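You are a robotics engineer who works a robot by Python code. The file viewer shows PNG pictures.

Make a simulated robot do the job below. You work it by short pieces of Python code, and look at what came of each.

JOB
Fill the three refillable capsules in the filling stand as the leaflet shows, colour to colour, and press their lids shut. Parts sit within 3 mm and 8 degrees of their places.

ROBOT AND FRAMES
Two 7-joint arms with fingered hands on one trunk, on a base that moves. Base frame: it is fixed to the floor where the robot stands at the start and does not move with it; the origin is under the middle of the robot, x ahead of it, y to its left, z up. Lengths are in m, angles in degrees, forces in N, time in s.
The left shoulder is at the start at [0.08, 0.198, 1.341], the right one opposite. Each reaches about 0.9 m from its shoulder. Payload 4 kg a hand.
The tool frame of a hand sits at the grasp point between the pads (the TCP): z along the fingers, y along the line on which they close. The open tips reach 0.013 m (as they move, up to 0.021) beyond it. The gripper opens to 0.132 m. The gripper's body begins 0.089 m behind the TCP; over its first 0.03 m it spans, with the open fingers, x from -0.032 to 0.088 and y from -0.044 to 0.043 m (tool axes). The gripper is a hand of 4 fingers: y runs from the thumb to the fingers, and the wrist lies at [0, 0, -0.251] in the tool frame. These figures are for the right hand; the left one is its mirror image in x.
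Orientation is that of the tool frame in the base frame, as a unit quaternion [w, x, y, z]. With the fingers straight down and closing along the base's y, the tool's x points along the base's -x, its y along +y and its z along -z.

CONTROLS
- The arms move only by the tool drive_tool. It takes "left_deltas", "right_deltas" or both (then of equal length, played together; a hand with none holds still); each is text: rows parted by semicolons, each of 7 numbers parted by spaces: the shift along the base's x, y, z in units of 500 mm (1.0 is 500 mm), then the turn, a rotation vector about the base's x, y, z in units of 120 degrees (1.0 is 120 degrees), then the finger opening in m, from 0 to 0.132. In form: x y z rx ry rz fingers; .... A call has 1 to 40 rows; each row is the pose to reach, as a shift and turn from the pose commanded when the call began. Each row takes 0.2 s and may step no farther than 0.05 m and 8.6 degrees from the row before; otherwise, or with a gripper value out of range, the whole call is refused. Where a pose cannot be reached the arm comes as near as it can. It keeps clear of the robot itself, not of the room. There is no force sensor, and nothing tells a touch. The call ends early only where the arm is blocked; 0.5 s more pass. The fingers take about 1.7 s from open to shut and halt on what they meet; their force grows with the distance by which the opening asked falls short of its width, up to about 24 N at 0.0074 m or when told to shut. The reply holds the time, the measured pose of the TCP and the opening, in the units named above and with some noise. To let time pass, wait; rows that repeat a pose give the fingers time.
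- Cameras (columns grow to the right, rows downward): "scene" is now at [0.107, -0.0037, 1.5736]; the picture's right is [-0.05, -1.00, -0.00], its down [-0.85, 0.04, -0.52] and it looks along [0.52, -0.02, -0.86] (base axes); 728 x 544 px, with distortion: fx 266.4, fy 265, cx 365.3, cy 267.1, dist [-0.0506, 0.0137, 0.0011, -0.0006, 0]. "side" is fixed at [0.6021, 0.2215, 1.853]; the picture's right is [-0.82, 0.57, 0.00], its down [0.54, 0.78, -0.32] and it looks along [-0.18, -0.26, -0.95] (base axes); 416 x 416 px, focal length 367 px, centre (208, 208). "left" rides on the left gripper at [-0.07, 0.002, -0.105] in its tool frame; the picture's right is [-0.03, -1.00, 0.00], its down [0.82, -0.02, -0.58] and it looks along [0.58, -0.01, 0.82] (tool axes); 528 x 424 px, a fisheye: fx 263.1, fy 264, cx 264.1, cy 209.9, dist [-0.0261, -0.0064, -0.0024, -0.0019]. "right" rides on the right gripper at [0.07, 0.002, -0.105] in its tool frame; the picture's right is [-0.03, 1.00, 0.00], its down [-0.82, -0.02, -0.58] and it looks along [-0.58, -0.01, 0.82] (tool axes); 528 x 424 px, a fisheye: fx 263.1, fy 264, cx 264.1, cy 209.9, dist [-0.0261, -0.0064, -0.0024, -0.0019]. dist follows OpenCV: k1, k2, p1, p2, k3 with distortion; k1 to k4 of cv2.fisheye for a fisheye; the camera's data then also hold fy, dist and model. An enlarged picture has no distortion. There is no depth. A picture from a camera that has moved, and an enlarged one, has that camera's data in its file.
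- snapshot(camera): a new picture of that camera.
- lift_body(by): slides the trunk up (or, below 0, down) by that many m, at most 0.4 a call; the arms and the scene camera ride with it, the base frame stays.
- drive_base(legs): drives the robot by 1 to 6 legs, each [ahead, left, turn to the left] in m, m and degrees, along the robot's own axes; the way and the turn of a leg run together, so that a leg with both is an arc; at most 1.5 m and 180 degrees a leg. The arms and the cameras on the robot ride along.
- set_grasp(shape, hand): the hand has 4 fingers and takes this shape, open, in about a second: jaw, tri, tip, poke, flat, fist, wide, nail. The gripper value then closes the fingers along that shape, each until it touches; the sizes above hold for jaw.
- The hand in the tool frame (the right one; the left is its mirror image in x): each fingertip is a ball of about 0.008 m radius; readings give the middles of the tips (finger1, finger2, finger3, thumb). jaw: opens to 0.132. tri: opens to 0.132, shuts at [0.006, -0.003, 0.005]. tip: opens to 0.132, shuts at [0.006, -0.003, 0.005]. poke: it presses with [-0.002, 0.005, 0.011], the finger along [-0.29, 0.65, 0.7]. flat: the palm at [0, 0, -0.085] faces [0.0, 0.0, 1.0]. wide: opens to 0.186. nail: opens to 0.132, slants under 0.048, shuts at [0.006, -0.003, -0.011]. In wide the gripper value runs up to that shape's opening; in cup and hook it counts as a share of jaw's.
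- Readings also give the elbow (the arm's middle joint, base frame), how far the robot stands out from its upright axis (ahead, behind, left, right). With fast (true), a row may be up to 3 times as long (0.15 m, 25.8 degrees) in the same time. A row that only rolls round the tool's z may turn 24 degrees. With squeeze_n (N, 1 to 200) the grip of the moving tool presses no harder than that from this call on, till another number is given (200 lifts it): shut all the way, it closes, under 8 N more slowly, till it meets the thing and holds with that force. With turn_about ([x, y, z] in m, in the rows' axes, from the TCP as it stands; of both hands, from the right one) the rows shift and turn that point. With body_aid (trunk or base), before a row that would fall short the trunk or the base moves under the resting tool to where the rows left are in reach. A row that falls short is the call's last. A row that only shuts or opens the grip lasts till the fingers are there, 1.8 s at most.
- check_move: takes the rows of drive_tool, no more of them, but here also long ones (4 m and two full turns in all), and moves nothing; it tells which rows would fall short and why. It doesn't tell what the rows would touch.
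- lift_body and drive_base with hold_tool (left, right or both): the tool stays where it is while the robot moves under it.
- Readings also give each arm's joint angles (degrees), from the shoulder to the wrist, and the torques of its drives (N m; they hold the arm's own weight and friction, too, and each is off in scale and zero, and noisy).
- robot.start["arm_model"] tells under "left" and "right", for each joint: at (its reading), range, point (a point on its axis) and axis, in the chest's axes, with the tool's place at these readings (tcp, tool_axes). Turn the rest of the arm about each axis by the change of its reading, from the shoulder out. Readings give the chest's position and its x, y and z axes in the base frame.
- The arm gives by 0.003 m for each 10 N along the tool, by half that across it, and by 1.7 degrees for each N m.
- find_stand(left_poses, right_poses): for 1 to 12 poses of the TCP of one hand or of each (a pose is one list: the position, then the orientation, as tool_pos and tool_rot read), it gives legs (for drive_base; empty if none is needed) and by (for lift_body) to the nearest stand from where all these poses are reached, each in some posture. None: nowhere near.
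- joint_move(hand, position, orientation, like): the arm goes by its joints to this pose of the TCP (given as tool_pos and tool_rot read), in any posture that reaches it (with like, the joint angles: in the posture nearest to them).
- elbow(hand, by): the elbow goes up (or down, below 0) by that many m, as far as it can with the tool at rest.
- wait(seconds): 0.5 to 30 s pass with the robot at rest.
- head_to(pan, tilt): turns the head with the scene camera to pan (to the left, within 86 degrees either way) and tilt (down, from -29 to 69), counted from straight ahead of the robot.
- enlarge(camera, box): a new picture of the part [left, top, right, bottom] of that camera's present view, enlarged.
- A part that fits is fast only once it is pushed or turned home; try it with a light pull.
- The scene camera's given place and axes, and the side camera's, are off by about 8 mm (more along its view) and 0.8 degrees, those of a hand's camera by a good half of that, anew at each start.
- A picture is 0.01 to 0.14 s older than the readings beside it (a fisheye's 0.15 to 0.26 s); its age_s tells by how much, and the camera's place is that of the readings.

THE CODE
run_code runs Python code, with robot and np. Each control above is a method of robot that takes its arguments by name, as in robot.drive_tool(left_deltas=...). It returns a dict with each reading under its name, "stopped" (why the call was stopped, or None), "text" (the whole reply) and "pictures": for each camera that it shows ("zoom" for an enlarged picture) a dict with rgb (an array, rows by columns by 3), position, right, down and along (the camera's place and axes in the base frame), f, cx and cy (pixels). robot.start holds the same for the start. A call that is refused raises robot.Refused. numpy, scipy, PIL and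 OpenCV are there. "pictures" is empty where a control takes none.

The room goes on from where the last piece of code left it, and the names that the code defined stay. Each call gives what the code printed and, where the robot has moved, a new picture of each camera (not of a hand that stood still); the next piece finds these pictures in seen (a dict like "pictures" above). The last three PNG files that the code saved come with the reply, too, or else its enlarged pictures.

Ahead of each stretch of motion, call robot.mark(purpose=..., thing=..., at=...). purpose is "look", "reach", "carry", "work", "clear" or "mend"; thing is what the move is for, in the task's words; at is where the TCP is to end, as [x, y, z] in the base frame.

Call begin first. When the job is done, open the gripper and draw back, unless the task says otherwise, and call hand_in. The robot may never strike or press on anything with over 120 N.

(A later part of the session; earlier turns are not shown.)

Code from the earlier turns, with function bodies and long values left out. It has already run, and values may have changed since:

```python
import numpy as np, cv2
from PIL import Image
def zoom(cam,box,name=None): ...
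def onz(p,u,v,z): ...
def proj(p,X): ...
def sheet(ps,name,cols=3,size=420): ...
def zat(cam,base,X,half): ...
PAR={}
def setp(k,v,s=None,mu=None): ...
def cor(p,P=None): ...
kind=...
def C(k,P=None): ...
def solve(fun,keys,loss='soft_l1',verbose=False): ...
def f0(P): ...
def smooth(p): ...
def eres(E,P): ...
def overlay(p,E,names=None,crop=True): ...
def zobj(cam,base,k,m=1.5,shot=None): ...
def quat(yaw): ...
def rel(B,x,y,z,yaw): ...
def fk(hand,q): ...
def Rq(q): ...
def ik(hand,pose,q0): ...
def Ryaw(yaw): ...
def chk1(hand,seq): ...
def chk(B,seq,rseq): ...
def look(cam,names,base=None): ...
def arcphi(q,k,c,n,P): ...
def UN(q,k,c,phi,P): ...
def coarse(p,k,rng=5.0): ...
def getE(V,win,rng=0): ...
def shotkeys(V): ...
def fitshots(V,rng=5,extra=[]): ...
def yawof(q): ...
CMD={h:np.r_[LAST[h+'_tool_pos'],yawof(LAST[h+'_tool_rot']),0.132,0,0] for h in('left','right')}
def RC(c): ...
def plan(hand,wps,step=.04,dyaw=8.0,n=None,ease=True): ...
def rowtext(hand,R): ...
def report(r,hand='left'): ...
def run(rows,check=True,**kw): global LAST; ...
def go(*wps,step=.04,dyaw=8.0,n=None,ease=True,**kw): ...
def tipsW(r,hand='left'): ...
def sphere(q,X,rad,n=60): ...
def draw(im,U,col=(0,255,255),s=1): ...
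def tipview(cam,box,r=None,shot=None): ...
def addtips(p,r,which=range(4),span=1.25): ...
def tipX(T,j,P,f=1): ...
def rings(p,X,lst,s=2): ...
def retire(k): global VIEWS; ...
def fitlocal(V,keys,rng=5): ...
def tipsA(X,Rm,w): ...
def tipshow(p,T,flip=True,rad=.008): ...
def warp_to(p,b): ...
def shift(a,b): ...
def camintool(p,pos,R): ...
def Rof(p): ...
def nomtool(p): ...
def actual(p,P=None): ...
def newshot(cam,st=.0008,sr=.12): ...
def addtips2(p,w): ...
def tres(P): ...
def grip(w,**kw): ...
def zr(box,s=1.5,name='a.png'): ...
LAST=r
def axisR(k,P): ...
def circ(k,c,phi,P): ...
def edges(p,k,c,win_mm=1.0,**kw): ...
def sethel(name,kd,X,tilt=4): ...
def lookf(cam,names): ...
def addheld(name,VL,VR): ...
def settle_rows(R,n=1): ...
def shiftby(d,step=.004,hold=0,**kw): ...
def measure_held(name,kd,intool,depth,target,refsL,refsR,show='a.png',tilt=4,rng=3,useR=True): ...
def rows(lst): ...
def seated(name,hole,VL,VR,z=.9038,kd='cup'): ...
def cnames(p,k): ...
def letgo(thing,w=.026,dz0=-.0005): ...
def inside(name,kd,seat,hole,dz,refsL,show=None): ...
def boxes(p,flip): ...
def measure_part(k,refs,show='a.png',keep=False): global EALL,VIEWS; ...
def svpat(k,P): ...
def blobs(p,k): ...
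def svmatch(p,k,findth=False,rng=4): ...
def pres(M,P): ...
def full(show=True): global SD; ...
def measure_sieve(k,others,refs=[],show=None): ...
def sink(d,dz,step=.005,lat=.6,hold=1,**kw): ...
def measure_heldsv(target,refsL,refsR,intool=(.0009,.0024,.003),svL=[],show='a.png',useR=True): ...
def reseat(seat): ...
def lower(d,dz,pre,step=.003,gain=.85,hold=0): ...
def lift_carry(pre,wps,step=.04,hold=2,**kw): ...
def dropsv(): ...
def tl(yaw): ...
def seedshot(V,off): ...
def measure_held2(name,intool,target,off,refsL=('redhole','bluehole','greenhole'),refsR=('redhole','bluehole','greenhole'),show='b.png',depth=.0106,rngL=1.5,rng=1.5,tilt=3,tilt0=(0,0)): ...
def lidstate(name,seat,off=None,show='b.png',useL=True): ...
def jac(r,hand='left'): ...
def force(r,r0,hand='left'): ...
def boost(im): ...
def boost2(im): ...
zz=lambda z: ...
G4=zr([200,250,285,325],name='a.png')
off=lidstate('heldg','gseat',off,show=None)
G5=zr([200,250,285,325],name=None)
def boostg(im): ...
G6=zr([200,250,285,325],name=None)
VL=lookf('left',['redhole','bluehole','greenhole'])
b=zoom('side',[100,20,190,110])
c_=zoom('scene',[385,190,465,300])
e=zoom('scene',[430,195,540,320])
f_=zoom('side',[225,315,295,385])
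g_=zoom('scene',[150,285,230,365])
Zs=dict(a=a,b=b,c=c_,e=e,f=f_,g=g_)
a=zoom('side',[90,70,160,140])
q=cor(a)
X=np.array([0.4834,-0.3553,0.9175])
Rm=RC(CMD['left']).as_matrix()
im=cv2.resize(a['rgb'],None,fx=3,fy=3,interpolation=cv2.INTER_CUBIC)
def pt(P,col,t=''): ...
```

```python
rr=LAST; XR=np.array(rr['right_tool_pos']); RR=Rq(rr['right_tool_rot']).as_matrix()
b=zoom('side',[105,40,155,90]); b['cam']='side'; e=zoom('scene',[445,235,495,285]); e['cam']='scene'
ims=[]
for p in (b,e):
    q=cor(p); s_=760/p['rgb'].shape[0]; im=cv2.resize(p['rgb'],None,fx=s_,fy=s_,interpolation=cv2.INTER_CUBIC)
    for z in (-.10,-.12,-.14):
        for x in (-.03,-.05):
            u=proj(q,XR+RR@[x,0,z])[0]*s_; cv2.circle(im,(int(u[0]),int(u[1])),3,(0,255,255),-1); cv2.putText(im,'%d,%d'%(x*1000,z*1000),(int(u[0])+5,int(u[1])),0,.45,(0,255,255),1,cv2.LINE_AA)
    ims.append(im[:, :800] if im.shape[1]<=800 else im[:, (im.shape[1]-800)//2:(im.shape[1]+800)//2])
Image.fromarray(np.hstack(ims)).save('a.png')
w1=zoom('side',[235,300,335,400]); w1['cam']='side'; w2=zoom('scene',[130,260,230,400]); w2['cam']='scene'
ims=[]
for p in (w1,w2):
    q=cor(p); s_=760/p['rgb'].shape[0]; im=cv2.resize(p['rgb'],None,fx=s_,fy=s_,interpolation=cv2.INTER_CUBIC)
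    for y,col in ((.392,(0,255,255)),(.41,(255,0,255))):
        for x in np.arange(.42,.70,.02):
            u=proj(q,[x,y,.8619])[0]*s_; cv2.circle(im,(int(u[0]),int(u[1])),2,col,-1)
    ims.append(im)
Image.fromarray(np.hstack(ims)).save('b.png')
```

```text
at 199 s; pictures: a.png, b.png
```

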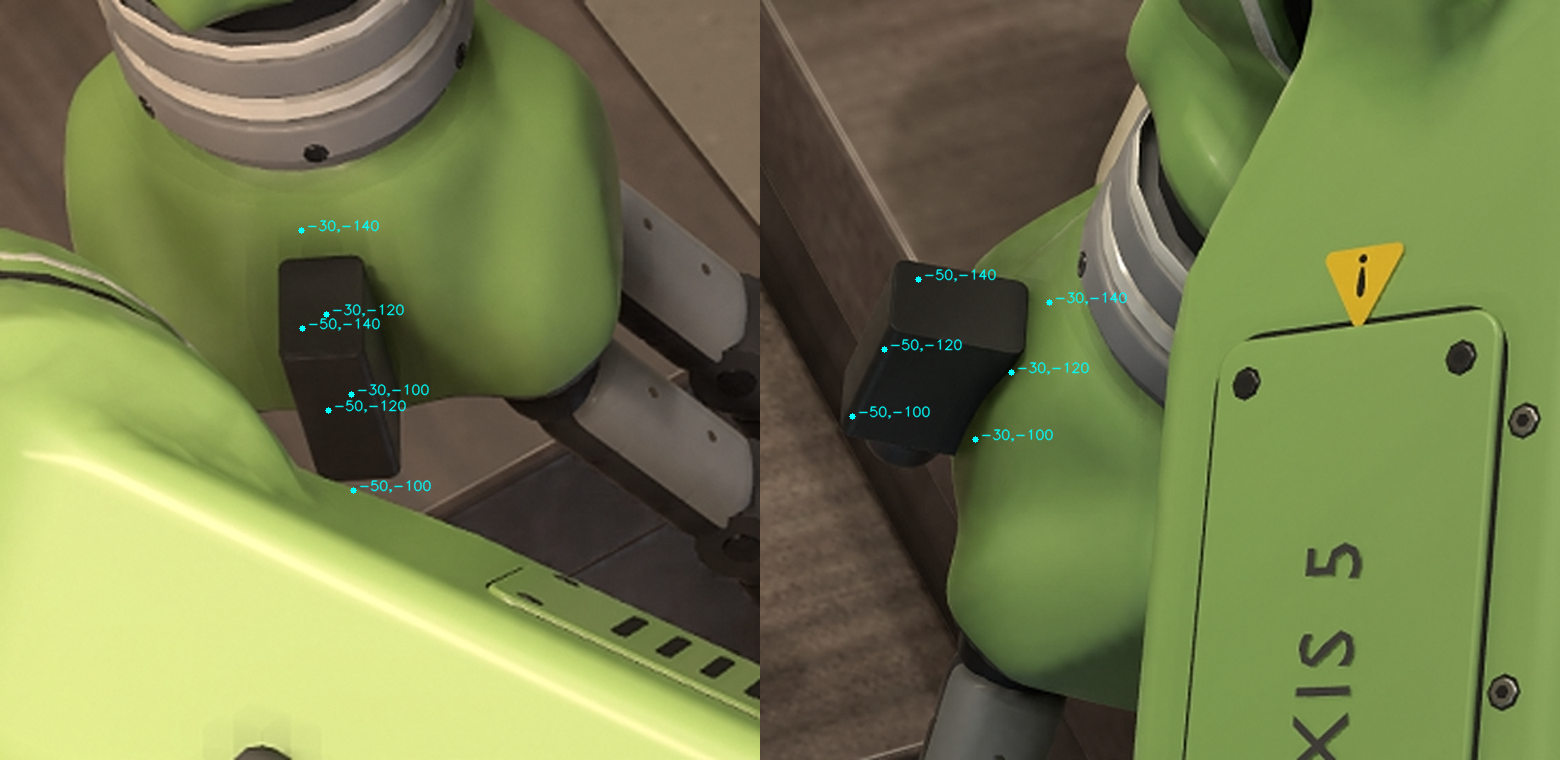

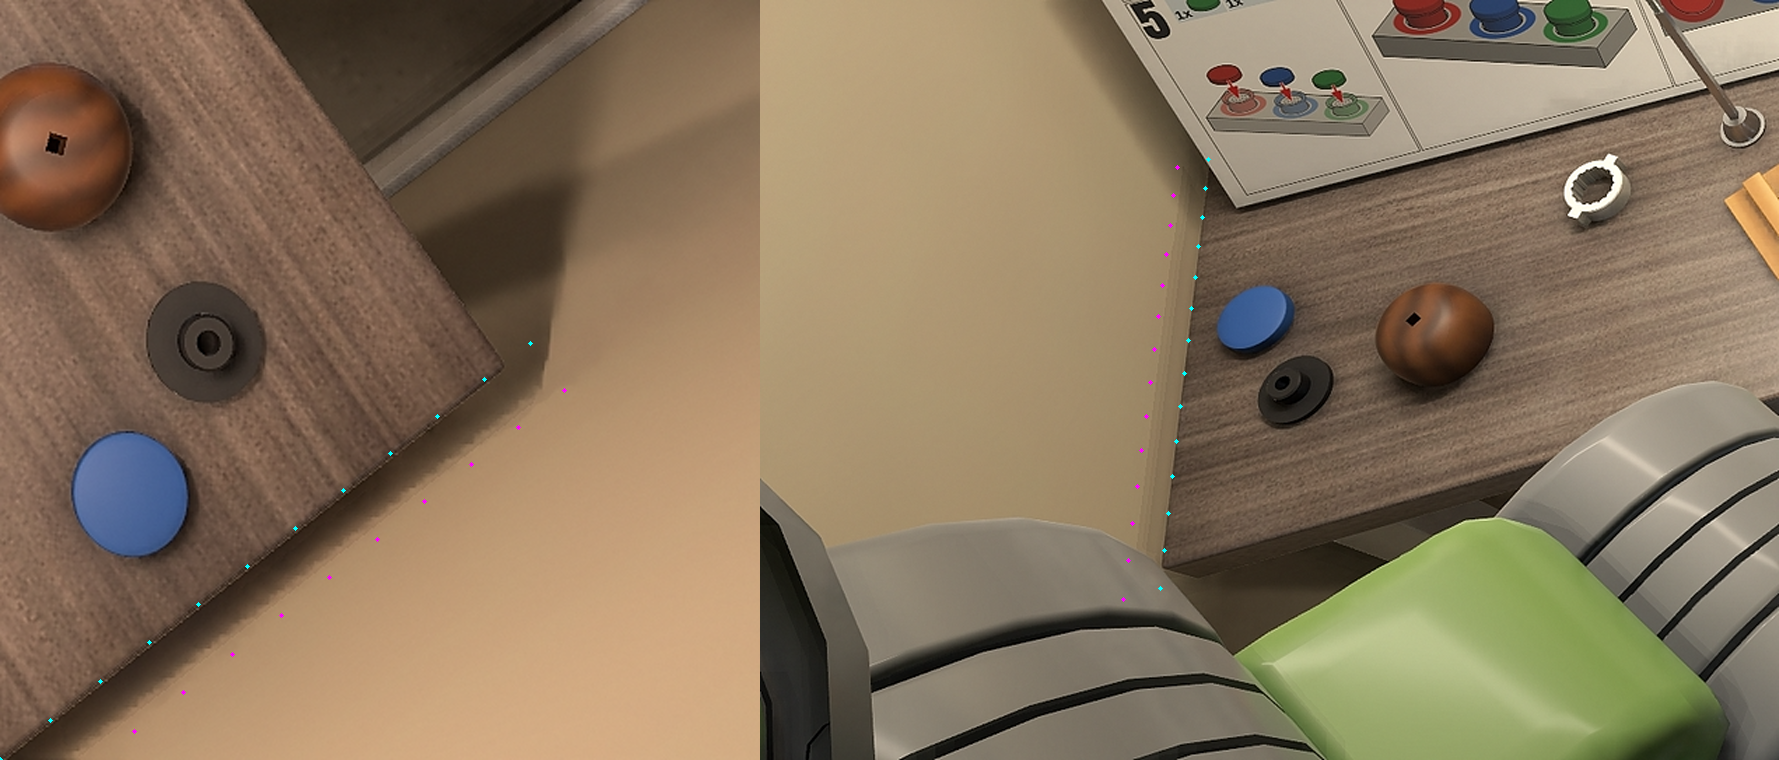

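```python
c=CMD['left'].copy()
robot.mark(purpose='clear',thing='green capsule',at=[float(c[0]),float(c[1]),float(c[2]-.004)])
r=run({'left':rows([(0,0,-.002,.019),(0,0,-.004,.019),(0,0,-.004,.026),(0,0,-.004,.036)])},squeeze_n=8)
off=lidstate('heldg','gseat',off,show=None)
b=C('blid').copy(); print(b,[k for k in kind if k in PAR or k+'.x' in PAR])
wps=[(.485,-.3595,.925,148,.036),(.487,-.33,.948,155,.036),(.497,-.05,.955,205,.034),(.505,.13,.955,245,.032,2,.5),(.545,.285,.94,280,.032,4.35,1.16),(b[0]+.002,b[1]-.014,.905,285,.032,4.35,1.16)]
R=settle_rows(plan('left',wps,step=.045),2); print(len(R)); np.set_printoptions(linewidth=160); print(R)
print(robot.check_move(left_deltas=rowtext('left',R))['text'])
```

```text
t 200.8 stopped None left cmd [  0.485   -0.3595   0.9118 148.       0.036 ] meas [0.4839, -0.3586, 0.9129] err mm [-1.1  0.9  1.1] deg [-0.03 -0.11 -0.27] w 0.037
  tips [[-0.0184, 0.027, 0.0051], [0.0176, 0.0258, 0.0044], [0.0174, -0.0259, 0.0053], [-0.0192, -0.0263, 0.0054]] q [-40.0, 34.0, 4.6, 66.9, 130.8, 133.1, 61.9] tau [-1.29, 19.28, 11.94, 8.7, 0.02, -0.07, -0.02] chest [0.0435, -0.1085, 1.366]
actual [ 0.4834 -0.3559  0.9132] -cmd [-1.5  3.6  1.4] axis [-0.0011 -0.0014 -1.    ] grasp centre - seat [ 0.6 -0.2  9.4] [32, 24, 27, 11, 21, 21]
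heldg top - seat [-0.13  0.75  8.5 ] tilt [-0.4 -0.6] [22, 19, 7, 13] rms 0.56
[0.5586 0.3519 0.8725] ['glid', 'rlid', 'blid', 'puck1', 'puck2', 'puck3', 'gcup', 'rcup', 'bcup', 'redhole', 'bluehole', 'greenhole', 'sv1', 'sv2', 'sv3', 'gcup_0', 'gcup_1', 'heldg', 'gseat', 'bcup_0', 'heldb', 'bseat', 'rcup_0', 'heldr', 'rseat', 'puck1_0', 'heldp', 'puck2_0', 'puck3_0', 'helds', 'rlid_0', 'glid_0']
22
[[  0.4851  -0.3581   0.9301 148.3577   0.036    0.       0.    ]
 [  0.4872  -0.3255   0.9483 155.9567   0.036    0.       0.    ]
 [  0.4891  -0.2851   0.9507 163.8893   0.0359   0.       0.    ]
 [  0.4907  -0.241    0.9524 171.744    0.0356   0.       0.    ]
 [  0.4922  -0.1964   0.9536 179.2753   0.0353   0.       0.    ]
 [  0.4935  -0.1518   0.9544 186.7199   0.0349   0.       0.    ]
 [  0.495   -0.1072   0.9548 194.35     0.0345   0.       0.    ]
 [  0.4965  -0.0639   0.955  202.2721   0.0341   0.       0.    ]
 [  0.498   -0.0247   0.955  210.2043   0.0337   0.0588   0.0143]
 [  0.4992   0.012    0.955  218.1314   0.0332   0.3384   0.0825]
 [  0.5004   0.0471   0.955  226.0511   0.0327   0.7767   0.1904]
 [  0.5019   0.0816   0.955  233.9657   0.0323   1.2945   0.3194]
 [  0.504    0.1162   0.955  241.8803   0.032    1.8129   0.4513]
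 [  0.5074   0.1503   0.9547 249.7962   0.032    2.3084   0.583 ]
 [  0.5138   0.1813   0.9534 257.705    0.032    2.9005   0.7475]
 [  0.5225   0.2121   0.9508 265.6116   0.032    3.5204   0.9227]
 [  0.5334   0.2466   0.9465 273.5225   0.032    4.0855   1.0841]
 [  0.5459   0.2882   0.9392 280.3948   0.032    4.35     1.16  ]
 [  0.5564   0.3239   0.9165 284.0001   0.032    4.35     1.16  ]
 [  0.5606   0.3379   0.905  285.       0.032    4.35     1.16  ]
 [  0.5606   0.3379   0.905  285.       0.032    4.35     1.16  ]
 [  0.5606   0.3379   0.905  285.       0.032    4.35     1.16  ]]
every row is in reach
left fingertips at the last pose, as now bent (base frame): [[0.591, 0.329, 0.9], [0.58, 0.364, 0.903], [0.53, 0.35, 0.903], [0.54, 0.315, 0.9]]
at 201 s; pictures: scene, left, side, 1420_zoom.png, 1422_zoom.png, 1424_zoom.png
```

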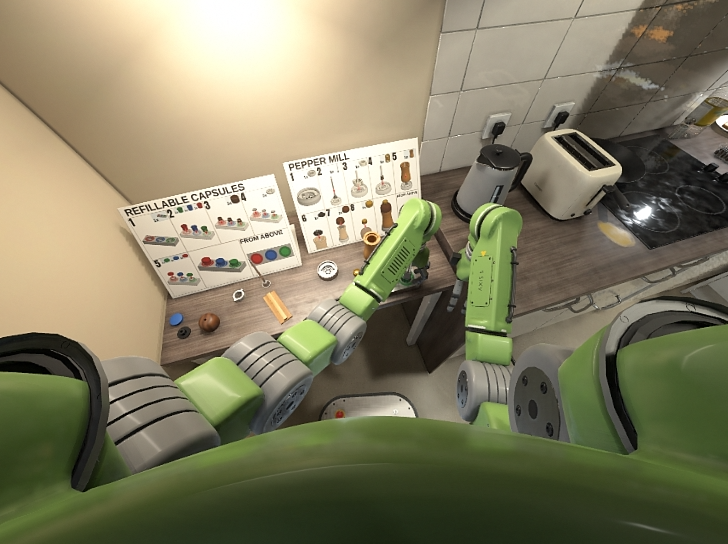

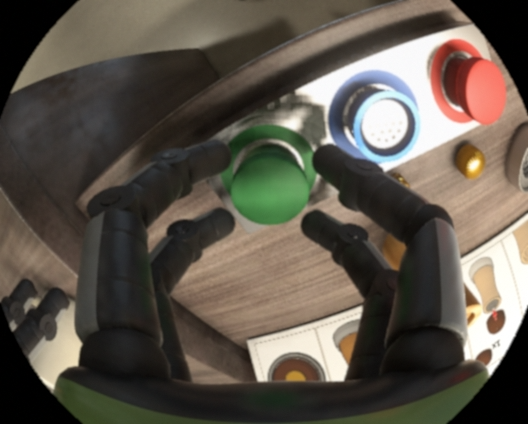

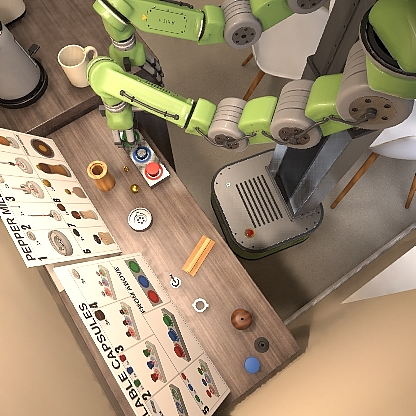

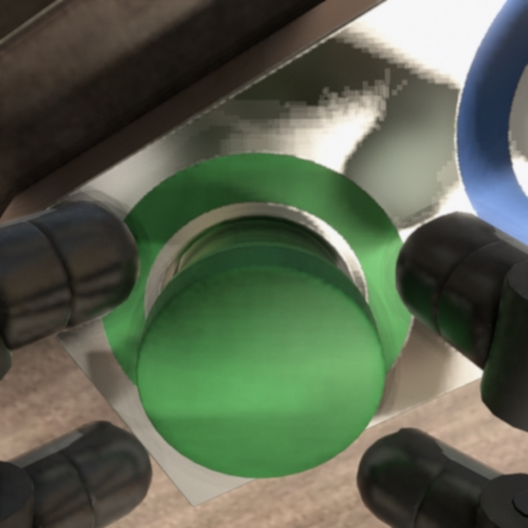

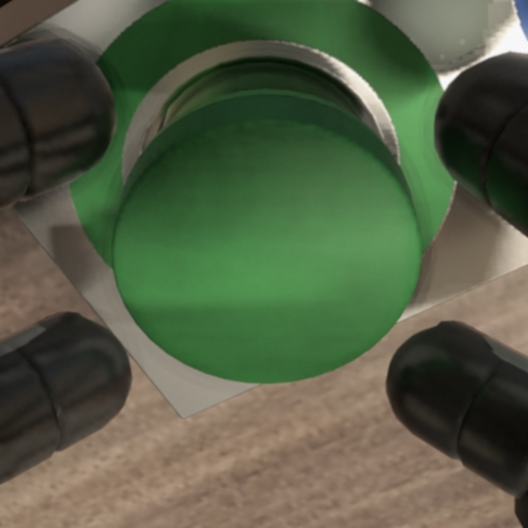

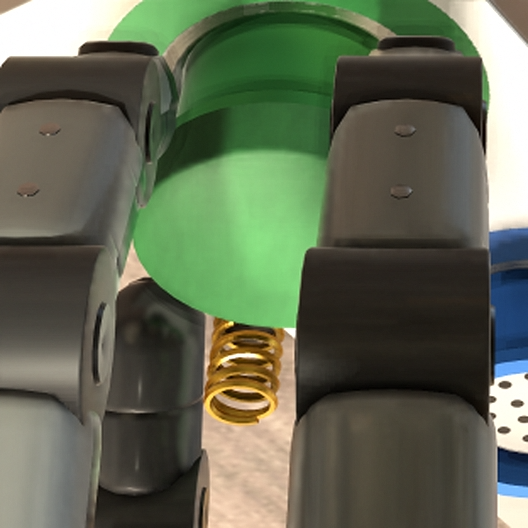

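```python
R1=rows([(0,0,.007,.036),(0,0,.02,.036)]); c0=CMD['left'].copy(); CMD['left']=R1[-1].copy()
R2=plan('left',[(.487,-.325,.95,155),(.497,-.05,.955,205),(.505,.13,.955,245,None,2,.5),(.545,.283,.942,280,None,4.35,1.16),(b[0]+.002,b[1]-.014,.905,285,None,4.35,1.16)],step=.044); CMD['left']=c0
R=settle_rows(np.vstack([R1,R2]),2); R[8:,4]=.032
robot.mark(purpose='reach',thing='blue lid',at=[float(b[0]+.002),float(b[1]-.003),.8745])
r=run({'left':R})
d,V=measure_part('blid',[],show='b.png')
lidstate('heldg','gseat',useL=False,show=None)
w1=zoom('side',[205,290,325,410]); w2=zoom('scene',[110,220,250,380]); sheet([w1,w2],'a.png',2,760)
```

```text
t 206.3 stopped None left cmd [  0.5606   0.3379   0.905  285.       0.032 ] meas [0.558, 0.3406, 0.9058] err mm [-2.6  2.7  0.8] deg [-0.   -0.02  0.04] w 0.0339
  tips [[-0.0185, 0.0234, 0.0051], [0.018, 0.0237, 0.0056], [0.018, -0.0242, 0.0058], [-0.0185, -0.0239, 0.0047]] q [45.4, 18.0, 15.0, 77.2, 121.8, 139.6, 107.5] tau [-1.52, 16.58, 11.17, 8.53, -0.05, -0.24, 0.02] chest [0.0431, -0.1056, 1.3668]
actual [0.5584 0.3402 0.907 ] -cmd [-2.2  2.3  2. ] axis [-0.0222  0.0756 -0.9969] | part top - grasp centre mm [ -1.9  10.2 -34.6] map [0.5586 0.3519 0.8725] seen [0.5586 0.3518 0.8725] rms 0.3
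heldg top - seat [-1.28 -1.18 10.13] tilt [-0.9  0.4] [24, 21] rms 0.7
at 206 s; pictures: scene, left, side, b.png, a.png
```

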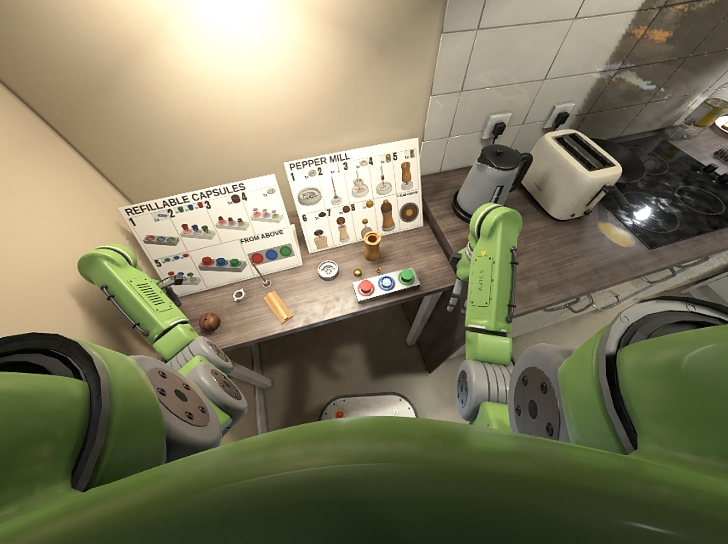

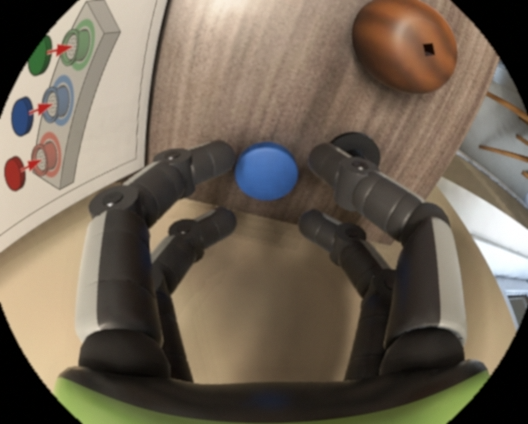

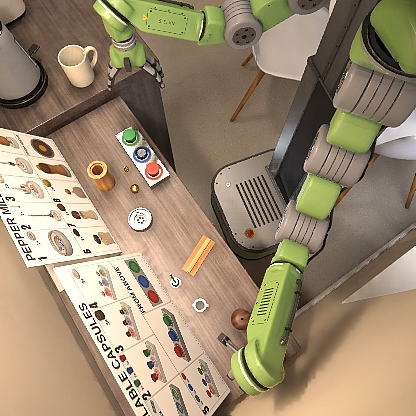

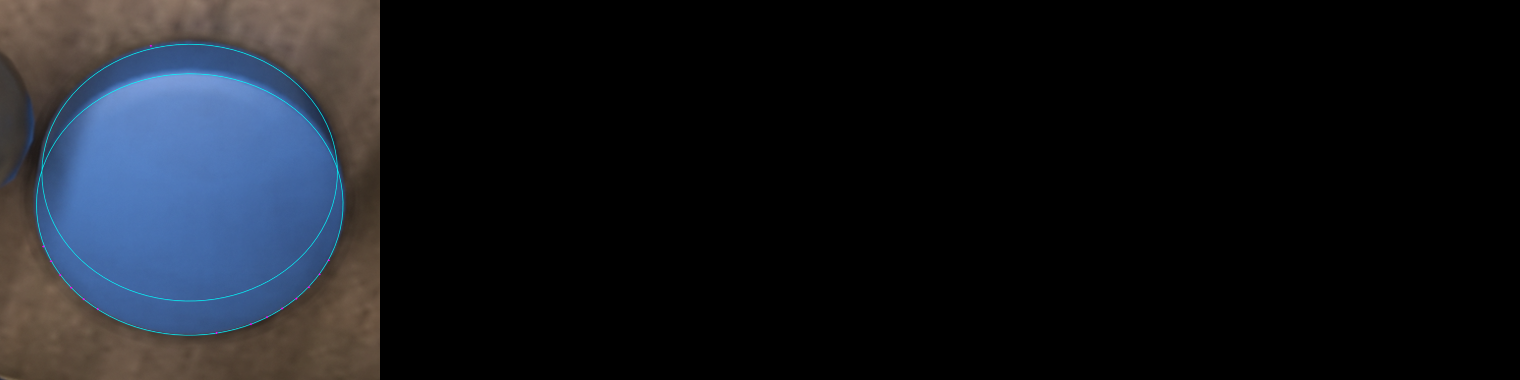

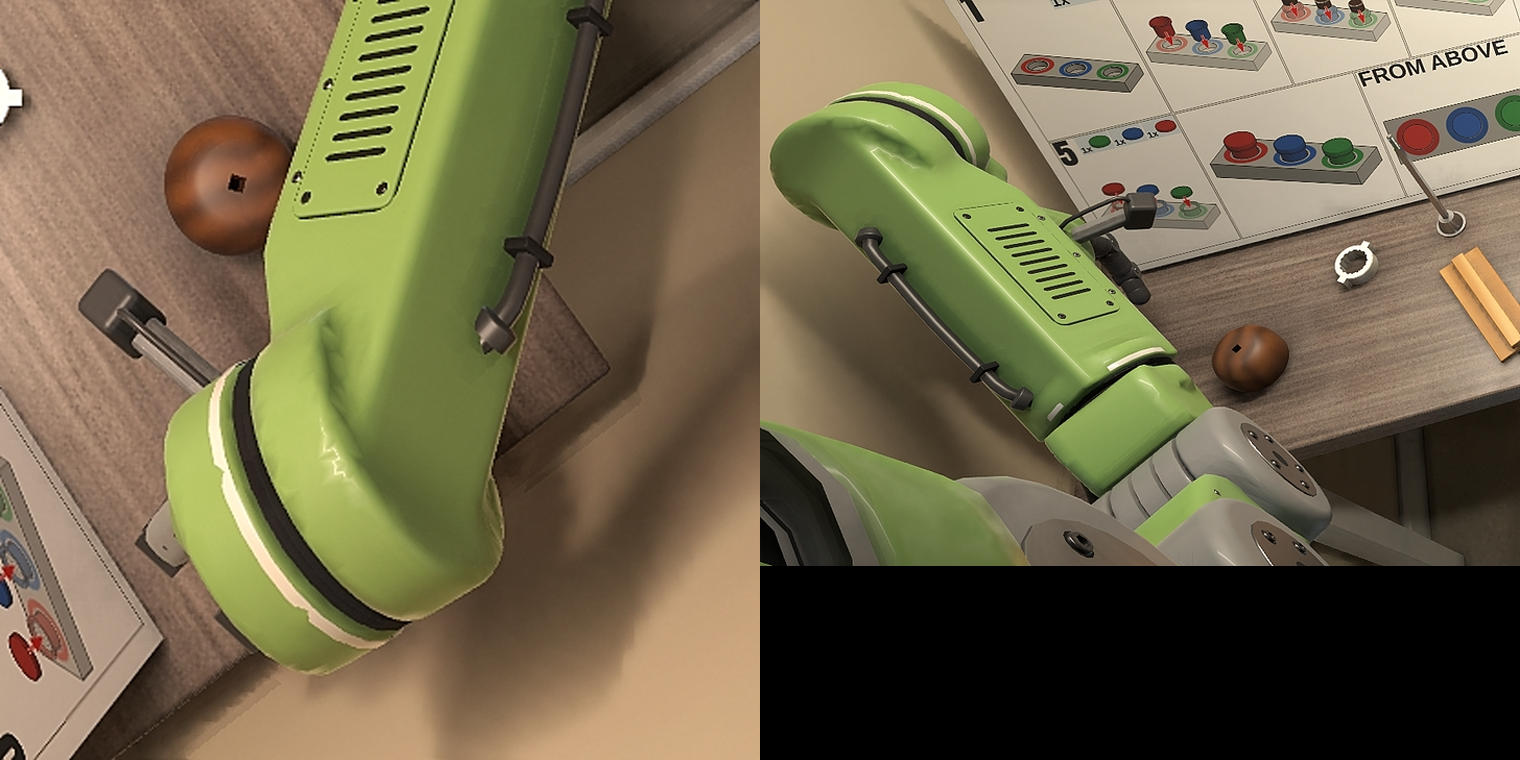

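```python
w1['cam']='side'; w2['cam']='scene'; q1=cor(w1); q2=cor(w2); k1=w1['rgb'].shape[1]/760; k2=w2['rgb'].shape[1]/760
for uv in [(500,555),(470,592),(410,622),(325,673)]:
    print(uv,[np.round(onz(q1,np.array(uv)*k1,z),3) for z in (1.14,1.18,1.22)])
for uv in [(10,160),(15,190),(45,215)]:
    print(uv,[np.round(onz(q2,np.array(uv)*k2,z),3) for z in (1.14,1.18,1.22)])
p=zoom('left',[295,115,395,215]); Image.fromarray(p['rgb']).save('a.png'); p['cam']='left'; p['shot']=V[0][0]['shot']; PD=p
p=zoom('left',[140,170,420,400]); Image.fromarray(p['rgb']).save('b.png')
```

```text
Traceback (most recent call last):
  File "code132", line 3, in <module>
    print(uv,[np.round(onz(q1,np.array(uv)*k1,z),3) for z in (1.14,1.18,1.22)])
                       ~~~^^^^^^^^^^^^^^^^^^^^^^
TypeError: onz() missing 1 required positional argument: 'z'
at 206 s; pictures: none, as the robot has not moved
```

```python
for uv in [(500,555),(470,592),(410,622),(325,673)]:
    print(uv,[np.round(onz(q1,*(np.array(uv)*k1),z),3) for z in (1.14,1.18,1.22)])
for uv in [(10,160),(15,190),(45,215)]:
    print(uv,[np.round(onz(q2,*(np.array(uv)*k2),z),3) for z in (1.14,1.18,1.22)])
p=zoom('left',[295,115,395,215]); Image.fromarray(p['rgb']).save('a.png'); p['cam']='left'; p['shot']=V[0][0]['shot']; PD=p
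p=zoom('left',[140,170,420,400]); Image.fromarray(p['rgb']).save('b.png')
# earlier clear views of the disc
ims=[]
for p in (Zs['g'],Zs['f']):
    p['cam']='scene' if p is Zs['g'] else 'side'; q=cor(p); im=cv2.resize(p['rgb'],None,fx=3,fy=3,interpolation=cv2.INTER_CUBIC)
    ph=np.linspace(0,2*np.pi,60)
    for r_,z,col in ((.021,.8619,(0,255,255)),(.021,.8659,(255,0,255)),(.008,.8739,(255,255,0))):
        U=proj(q,np.stack([.511+r_*np.cos(ph),.326+r_*np.sin(ph),np.full(60,z)],1))*3; cv2.polylines(im,[np.int32(U*16)],True,col,1,cv2.LINE_AA,4)
    u=proj(q,[.511,.326,.866])[0]*3; ims.append(cv2.resize(cv2.getRectSubPix(im,(400,400),(float(u[0]),float(u[1]))),(700,700),interpolation=cv2.INTER_CUBIC))
Image.fromarray(np.hstack(ims)).save('c.png')
```

```text
(500, 555) [array([0.536, 0.366, 1.14 ]), array([0.54 , 0.358, 1.18 ]), array([0.544, 0.35 , 1.22 ])]
(470, 592) [array([0.549, 0.368, 1.14 ]), array([0.552, 0.36 , 1.18 ]), array([0.555, 0.352, 1.22 ])]
(410, 622) [array([0.568, 0.365, 1.14 ]), array([0.57 , 0.357, 1.18 ]), array([0.572, 0.349, 1.22 ])]
(325, 673) [array([0.595, 0.362, 1.14 ]), array([0.596, 0.354, 1.18 ]), array([0.596, 0.346, 1.22 ])]
(10, 160) [array([0.605, 0.411, 1.14 ]), array([0.565, 0.366, 1.18 ]), array([0.526, 0.321, 1.22 ])]
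(15, 190) [array([0.579, 0.402, 1.14 ]), array([0.542, 0.358, 1.18 ]), array([0.504, 0.313, 1.22 ])]
(45, 215) [array([0.554, 0.379, 1.14 ]), array([0.518, 0.337, 1.18 ]), array([0.483, 0.294, 1.22 ])]
at 206 s; pictures: a.png, b.png, c.png
```

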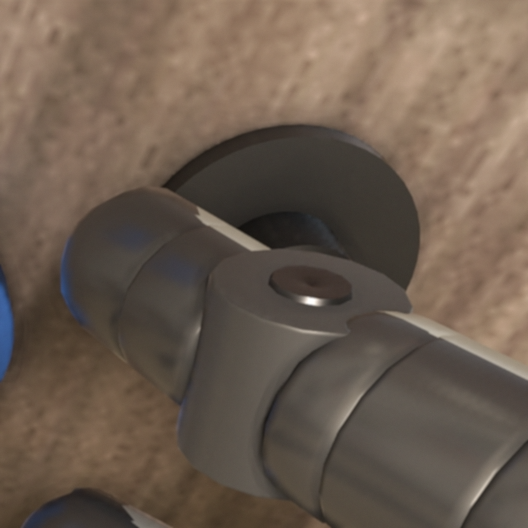

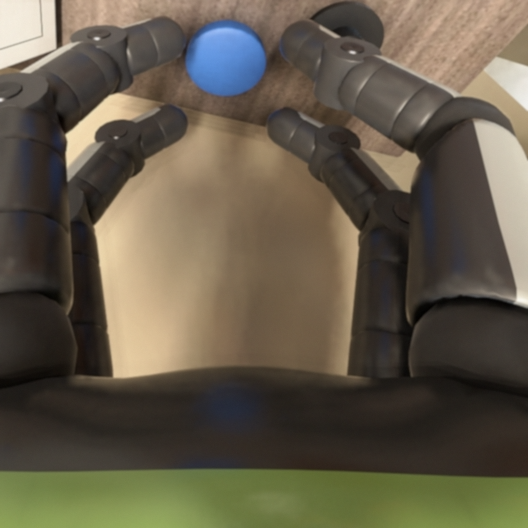

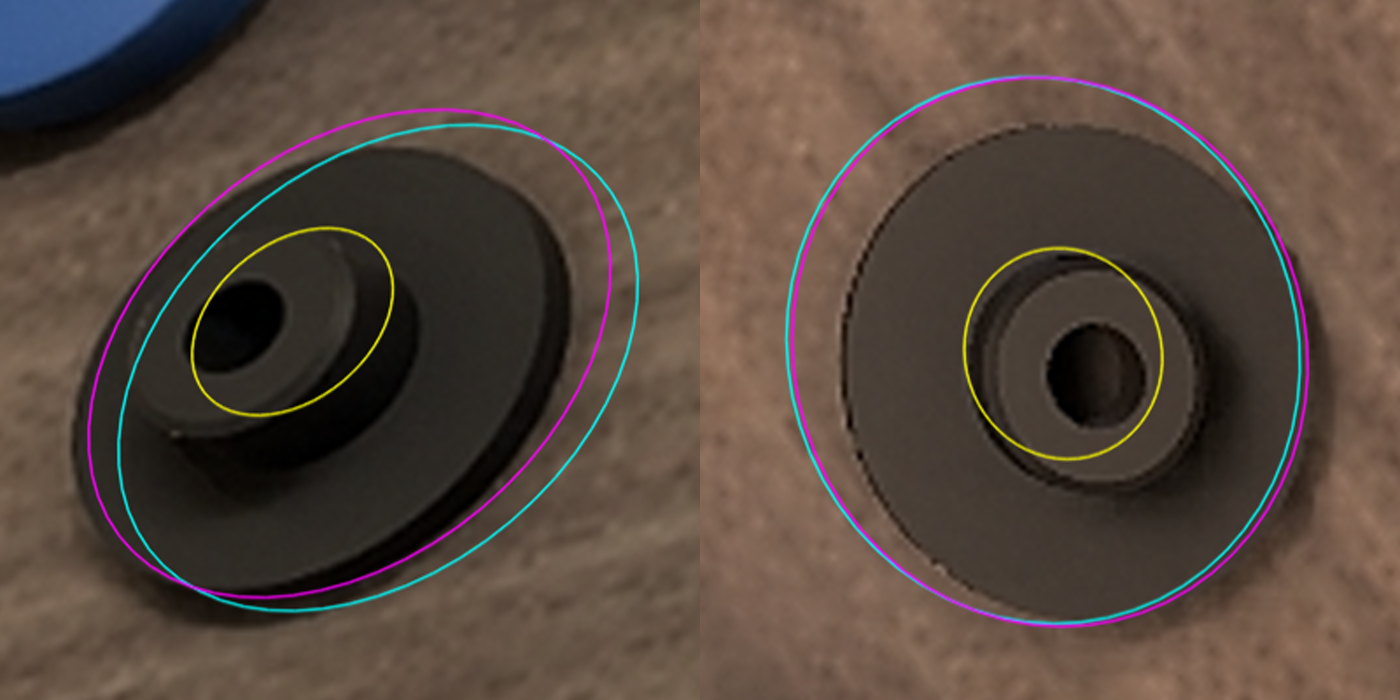

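```python
c=CMD['left'].copy(); x,y=c[0]-.0013,c[1]+.0096
r=run({'left':settle_rows(plan('left',[(x,y-.0005,c[2]-.011),(x,y,c[2]-.017)],step=.006),1)})
d,V=measure_part('blid',[],show=None)
p=zoom('left',[190,110,390,260]); Image.fromarray(p['rgb']).save('a.png')
```

```text
t 207.7 stopped None left cmd [  0.5593   0.3475   0.888  285.       0.032 ] meas [0.5591, 0.3487, 0.889] err mm [-0.2  1.2  1. ] deg [-0.   -0.02  0.04] w 0.0339
  tips [[-0.0185, 0.0234, 0.0051], [0.018, 0.0237, 0.0056], [0.018, -0.0242, 0.0058], [-0.0185, -0.0239, 0.0047]] q [46.4, 19.6, 12.2, 75.6, 125.7, 134.3, 110.6] tau [-1.09, 17.02, 11.43, 8.12, 0.06, -0.25, 0.01] chest [0.0432, -0.1055, 1.3668]
actual [0.5583 0.3491 0.8907] -cmd [-1.   1.6  2.7] axis [-0.0204  0.0741 -0.997 ] | part top - grasp centre mm [ -1.8   1.3 -18.3] map [0.5586 0.3519 0.8725] seen [0.5586 0.3519 0.8725] rms 0.21
at 208 s; pictures: scene, left, side, a.png
```

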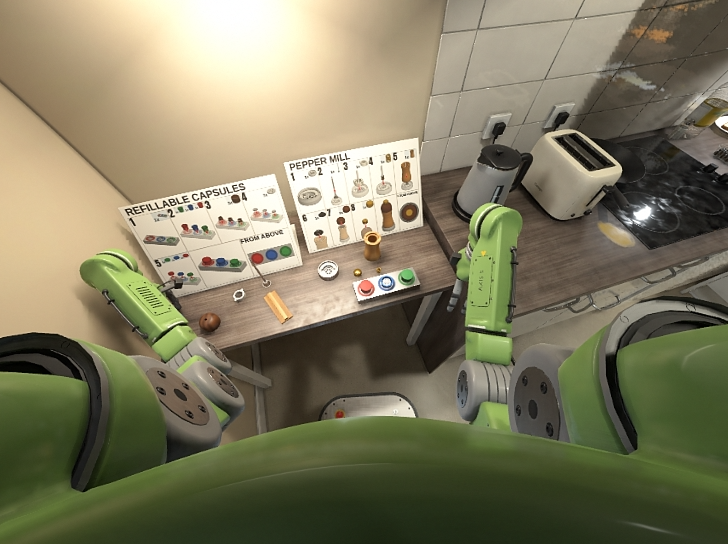

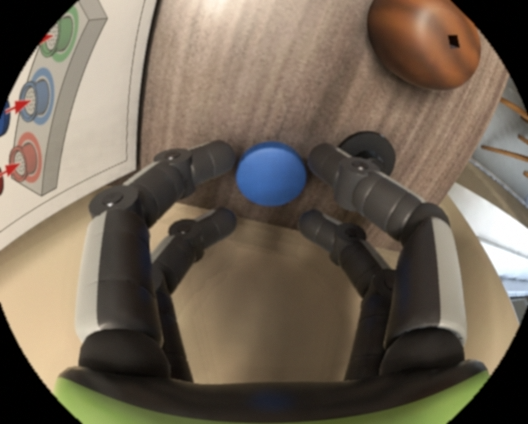

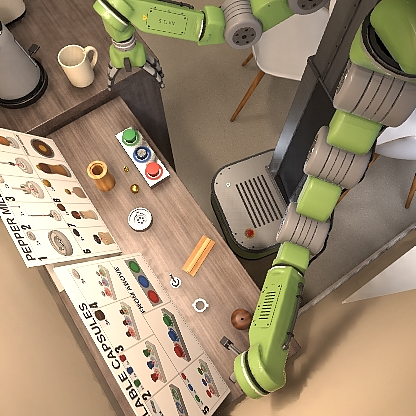

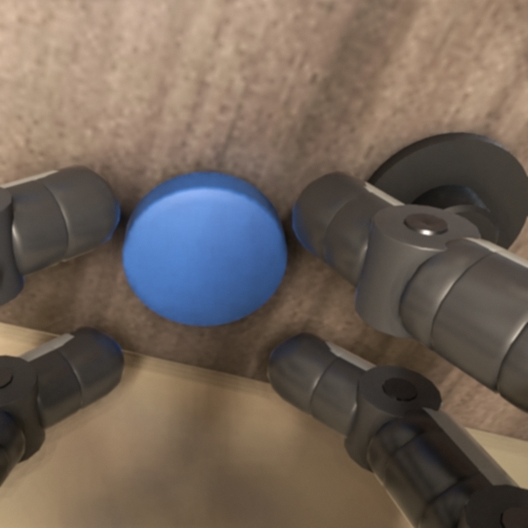

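```python
c=CMD['left'].copy(); x,y=c[0]-.0008,c[1]+.0012
r=run({'left':settle_rows(plan('left',[(x,y,c[2]-.004),(x,y,c[2]-.0136)],step=.0045),1)})
d,V=measure_part('blid',[],show=None)
p=zoom('left',[190,110,390,260]); Image.fromarray(p['rgb']).save('a.png')
```

```text
t 209.2 stopped None left cmd [  0.5585   0.3487   0.8744 285.       0.032 ] meas [0.5581, 0.3494, 0.8748] err mm [-0.4  0.7  0.4] deg [-0.   -0.02  0.04] w 0.0339
  tips [[-0.0185, 0.0234, 0.0051], [0.018, 0.0237, 0.0056], [0.018, -0.0242, 0.0058], [-0.0185, -0.0239, 0.0047]] q [46.5, 19.9, 10.4, 75.0, 128.3, 130.6, 113.1] tau [-1.15, 15.93, 10.5, 8.08, 0.08, -0.08, -0.02] chest [0.0431, -0.1055, 1.3669]
actual [0.5573 0.35   0.8768] -cmd [-1.2  1.3  2.4] axis [-0.0211  0.0738 -0.997 ] | part top - grasp centre mm [-0.8  0.4 -4.4] map [0.5586 0.3519 0.8725] seen [0.5586 0.3519 0.8725] rms 0.08
at 209 s; pictures: scene, left, side, a.png
```

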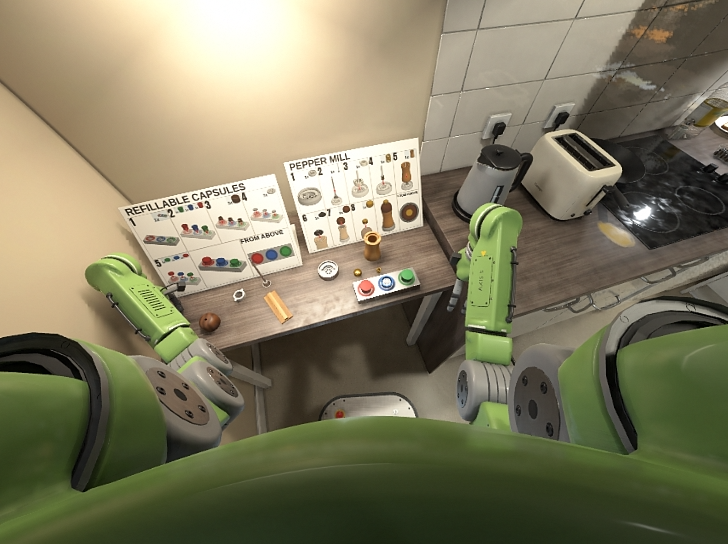

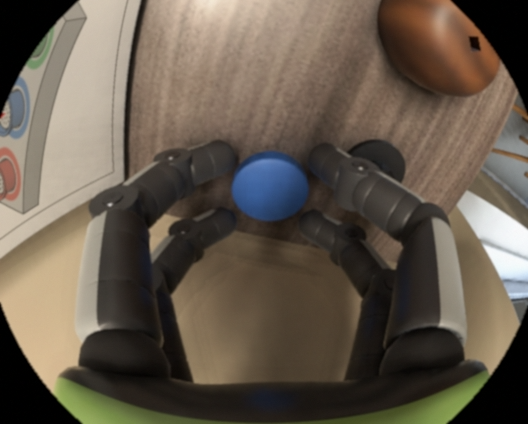

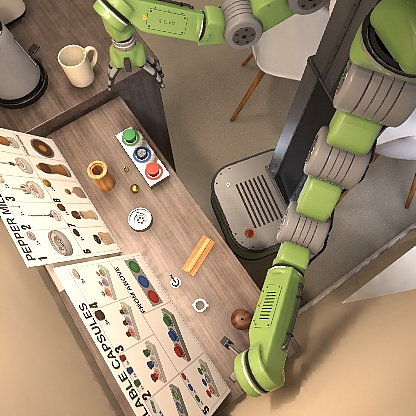

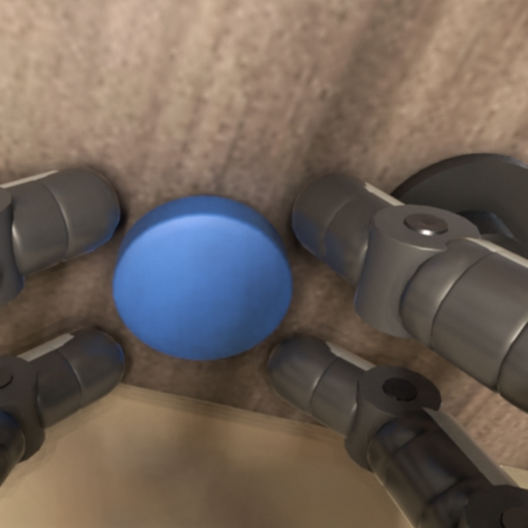

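```python
r=run({'left':rows([(0,0,0,.025),(0,0,0,.018)])},squeeze_n=7)
def inhand(name,intool,tilt0=(0,0),show='b.png'):
    b_=dict(robot.snapshot(camera='left')['pictures']['left'],cam='left',shot=None); X,Rm=actual(b_)
    hk=sethel(name,'lid',X+Rm@np.array(intool),5); PAR[name+'.tx'],PAR[name+'.ty']=map(float,np.radians(tilt0))
    p=zobj('left',b_,name); p['fing']=True; E=fitlocal([(p,name)],hk,2)
    print('in tool',np.round(Rm.T@(C(name)-X)*1000,1),'tilt',np.round(np.degrees([PAR[name+'.tx'],PAR[name+'.ty']]),1),'axis in tool',Rm.T@axisR(name,PAR)[:,2],[len(e['phi']) for e in E])
    if show: sheet([overlay(p,E)],show,1,500)
    return Rm.T@(C(name)-X)
it=inhand('heldb',(-.0003,.0013,.004))
p=zoom('left',[190,110,390,260]); Image.fromarray(p['rgb']).save('a.png')
```

```text
t 210.2 stopped None left cmd [  0.5585   0.3487   0.8744 285.       0.018 ] meas [0.5585, 0.3496, 0.8746] err mm [0.  0.9 0.2] deg [-0.   -0.02  0.04] w 0.0234
  tips [[-0.018, 0.0159, 0.0033], [0.0176, 0.0148, 0.0036], [0.0187, -0.0159, 0.004], [-0.0186, -0.0159, 0.004]] q [46.5, 19.9, 10.4, 75.0, 128.3, 130.5, 113.2] tau [-1.13, 16.88, 11.45, 8.72, 0.05, -0.21, -0.01] chest [0.0431, -0.1055, 1.3668]
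in tool [1.7 1.1 5.8] tilt [ 2.2 -0.1] axis in tool [ 0.0421 -0.01   -0.9991] [14, 2]
at 210 s; pictures: scene, left, side, b.png, a.png
```

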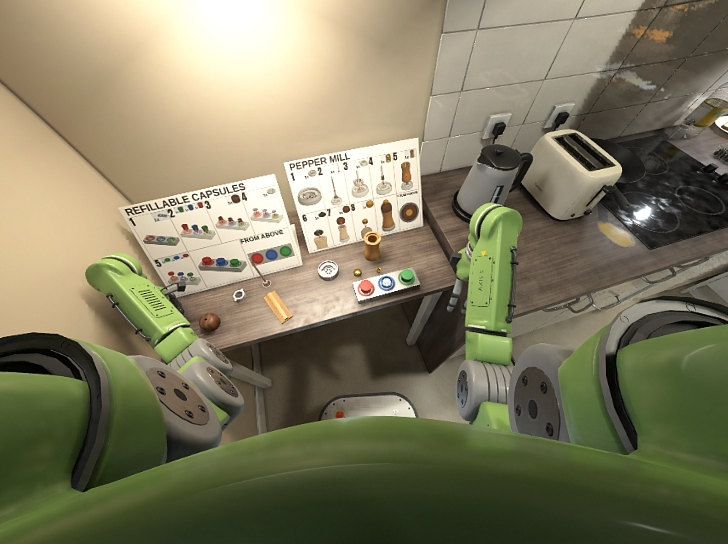

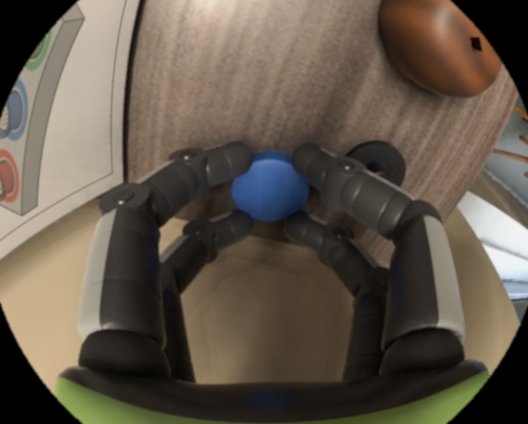

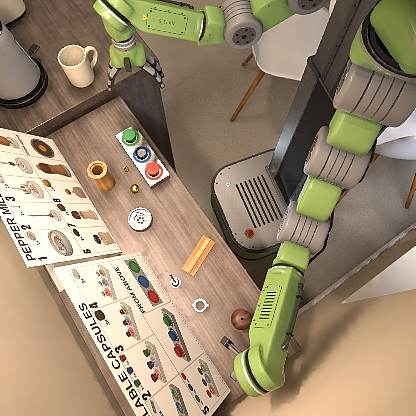

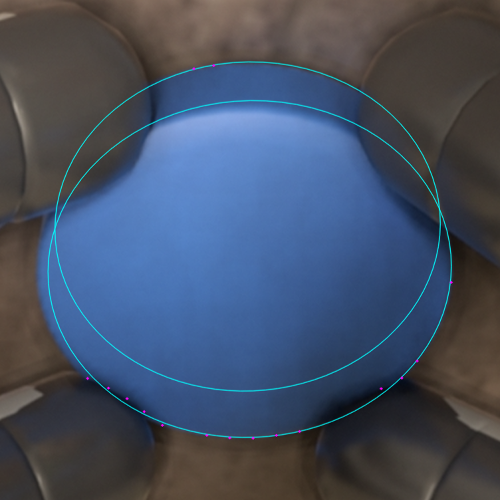

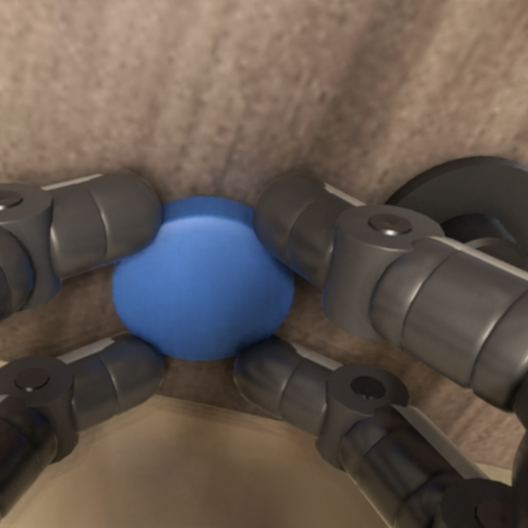

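```python
retire('blid'); s=reseat('bseat').copy(); print(s)
robot.mark(purpose='carry',thing='blue lid',at=[float(s[0]+.003),float(s[1]-.003),.912])
r=run({'left':rows([(0,-.0003,.004,.018),(0,-.002,.012,.018),(0,-.008,.025,.018)])})
it=inhand('heldb',(-.0003,.0013,.004),show=None)
p=zoom('left',[190,110,390,260]); Image.fromarray(p['rgb']).save('a.png')
```

```text
bseat moved [-0.1 -0.3  0. ] [45, 45]
[ 0.4822 -0.2916  0.9037]
t 211.3 stopped None left cmd [  0.5585   0.3407   0.8994 285.       0.018 ] meas [0.5588, 0.3422, 0.9007] err mm [0.3 1.5 1.3] deg [-0.07 -0.11  0.04] w 0.0201
  tips [[-0.0171, 0.015, 0.0029], [0.0187, 0.0141, 0.0023], [0.0176, -0.0135, 0.0036], [-0.0183, -0.0147, 0.0044]] q [45.7, 18.2, 14.3, 77.1, 122.9, 138.1, 108.4] tau [-1.28, 17.09, 11.58, 7.86, -0.06, -0.12, -0.04] chest [0.043, -0.1058, 1.3668]
in tool [-1.3  1.9  3.5] tilt [-3.5 -1.1] axis in tool [ 0.1418 -0.0034 -0.9899] [24, 0]
at 211 s; pictures: scene, left, side, a.png
```

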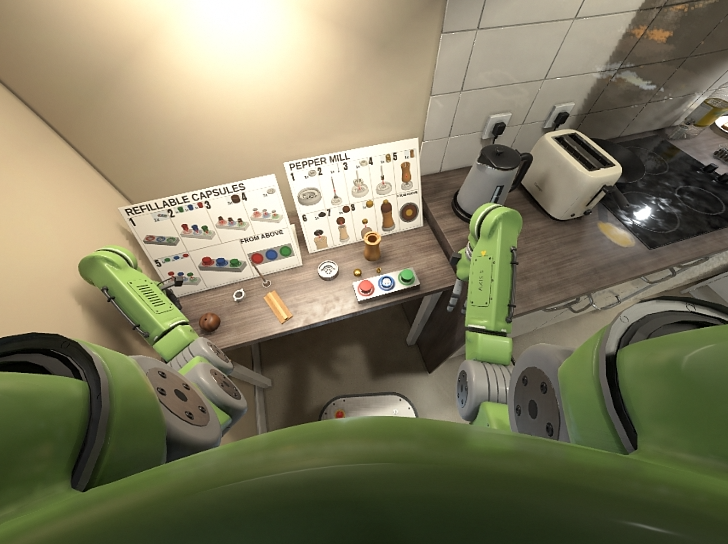

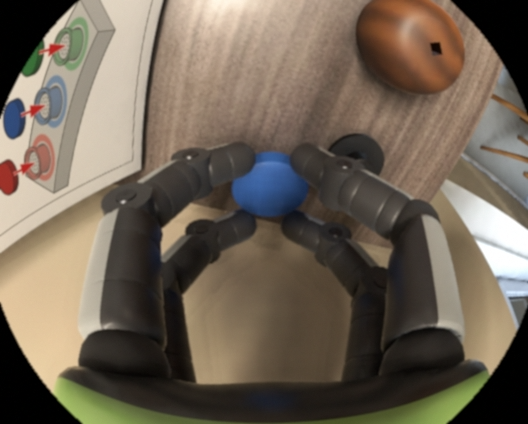

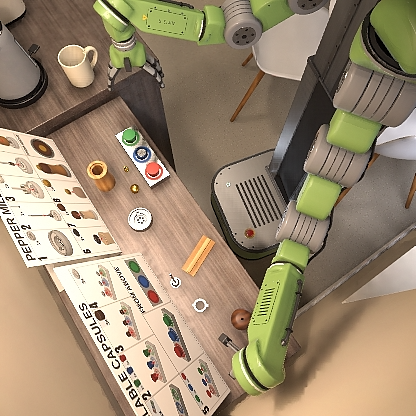

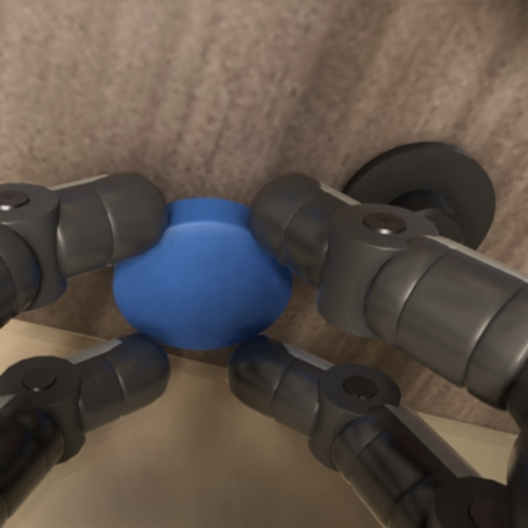

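```python
robot.mark(purpose='mend',thing='blue lid',at=[.566,.327,.8765])
r=run({'left':settle_rows(plan('left',[(.566,.327,.888,278),(.566,.327,.877,278)],step=.006),1)})
p=zoom('left',[190,110,390,260]); Image.fromarray(p['rgb']).save('a.png')
```

```text
t 213.4 stopped None left cmd [  0.566   0.327   0.877 278.      0.018] meas [0.566, 0.3286, 0.8795] err mm [0.  1.6 2.5] deg [0.2  0.05 0.04] w 0.02
  tips [[-0.0177, 0.0142, 0.0038], [0.0172, 0.0107, 0.0023], [0.0176, -0.0135, 0.0036], [-0.0177, -0.0154, 0.0042]] q [43.8, 18.4, 11.9, 75.9, 126.8, 132.3, 107.7] tau [-1.4, 14.57, 9.98, 7.47, 0.14, -0.08, -0.04] chest [0.0426, -0.1059, 1.3669]
at 213 s; pictures: scene, left, side, a.png
```

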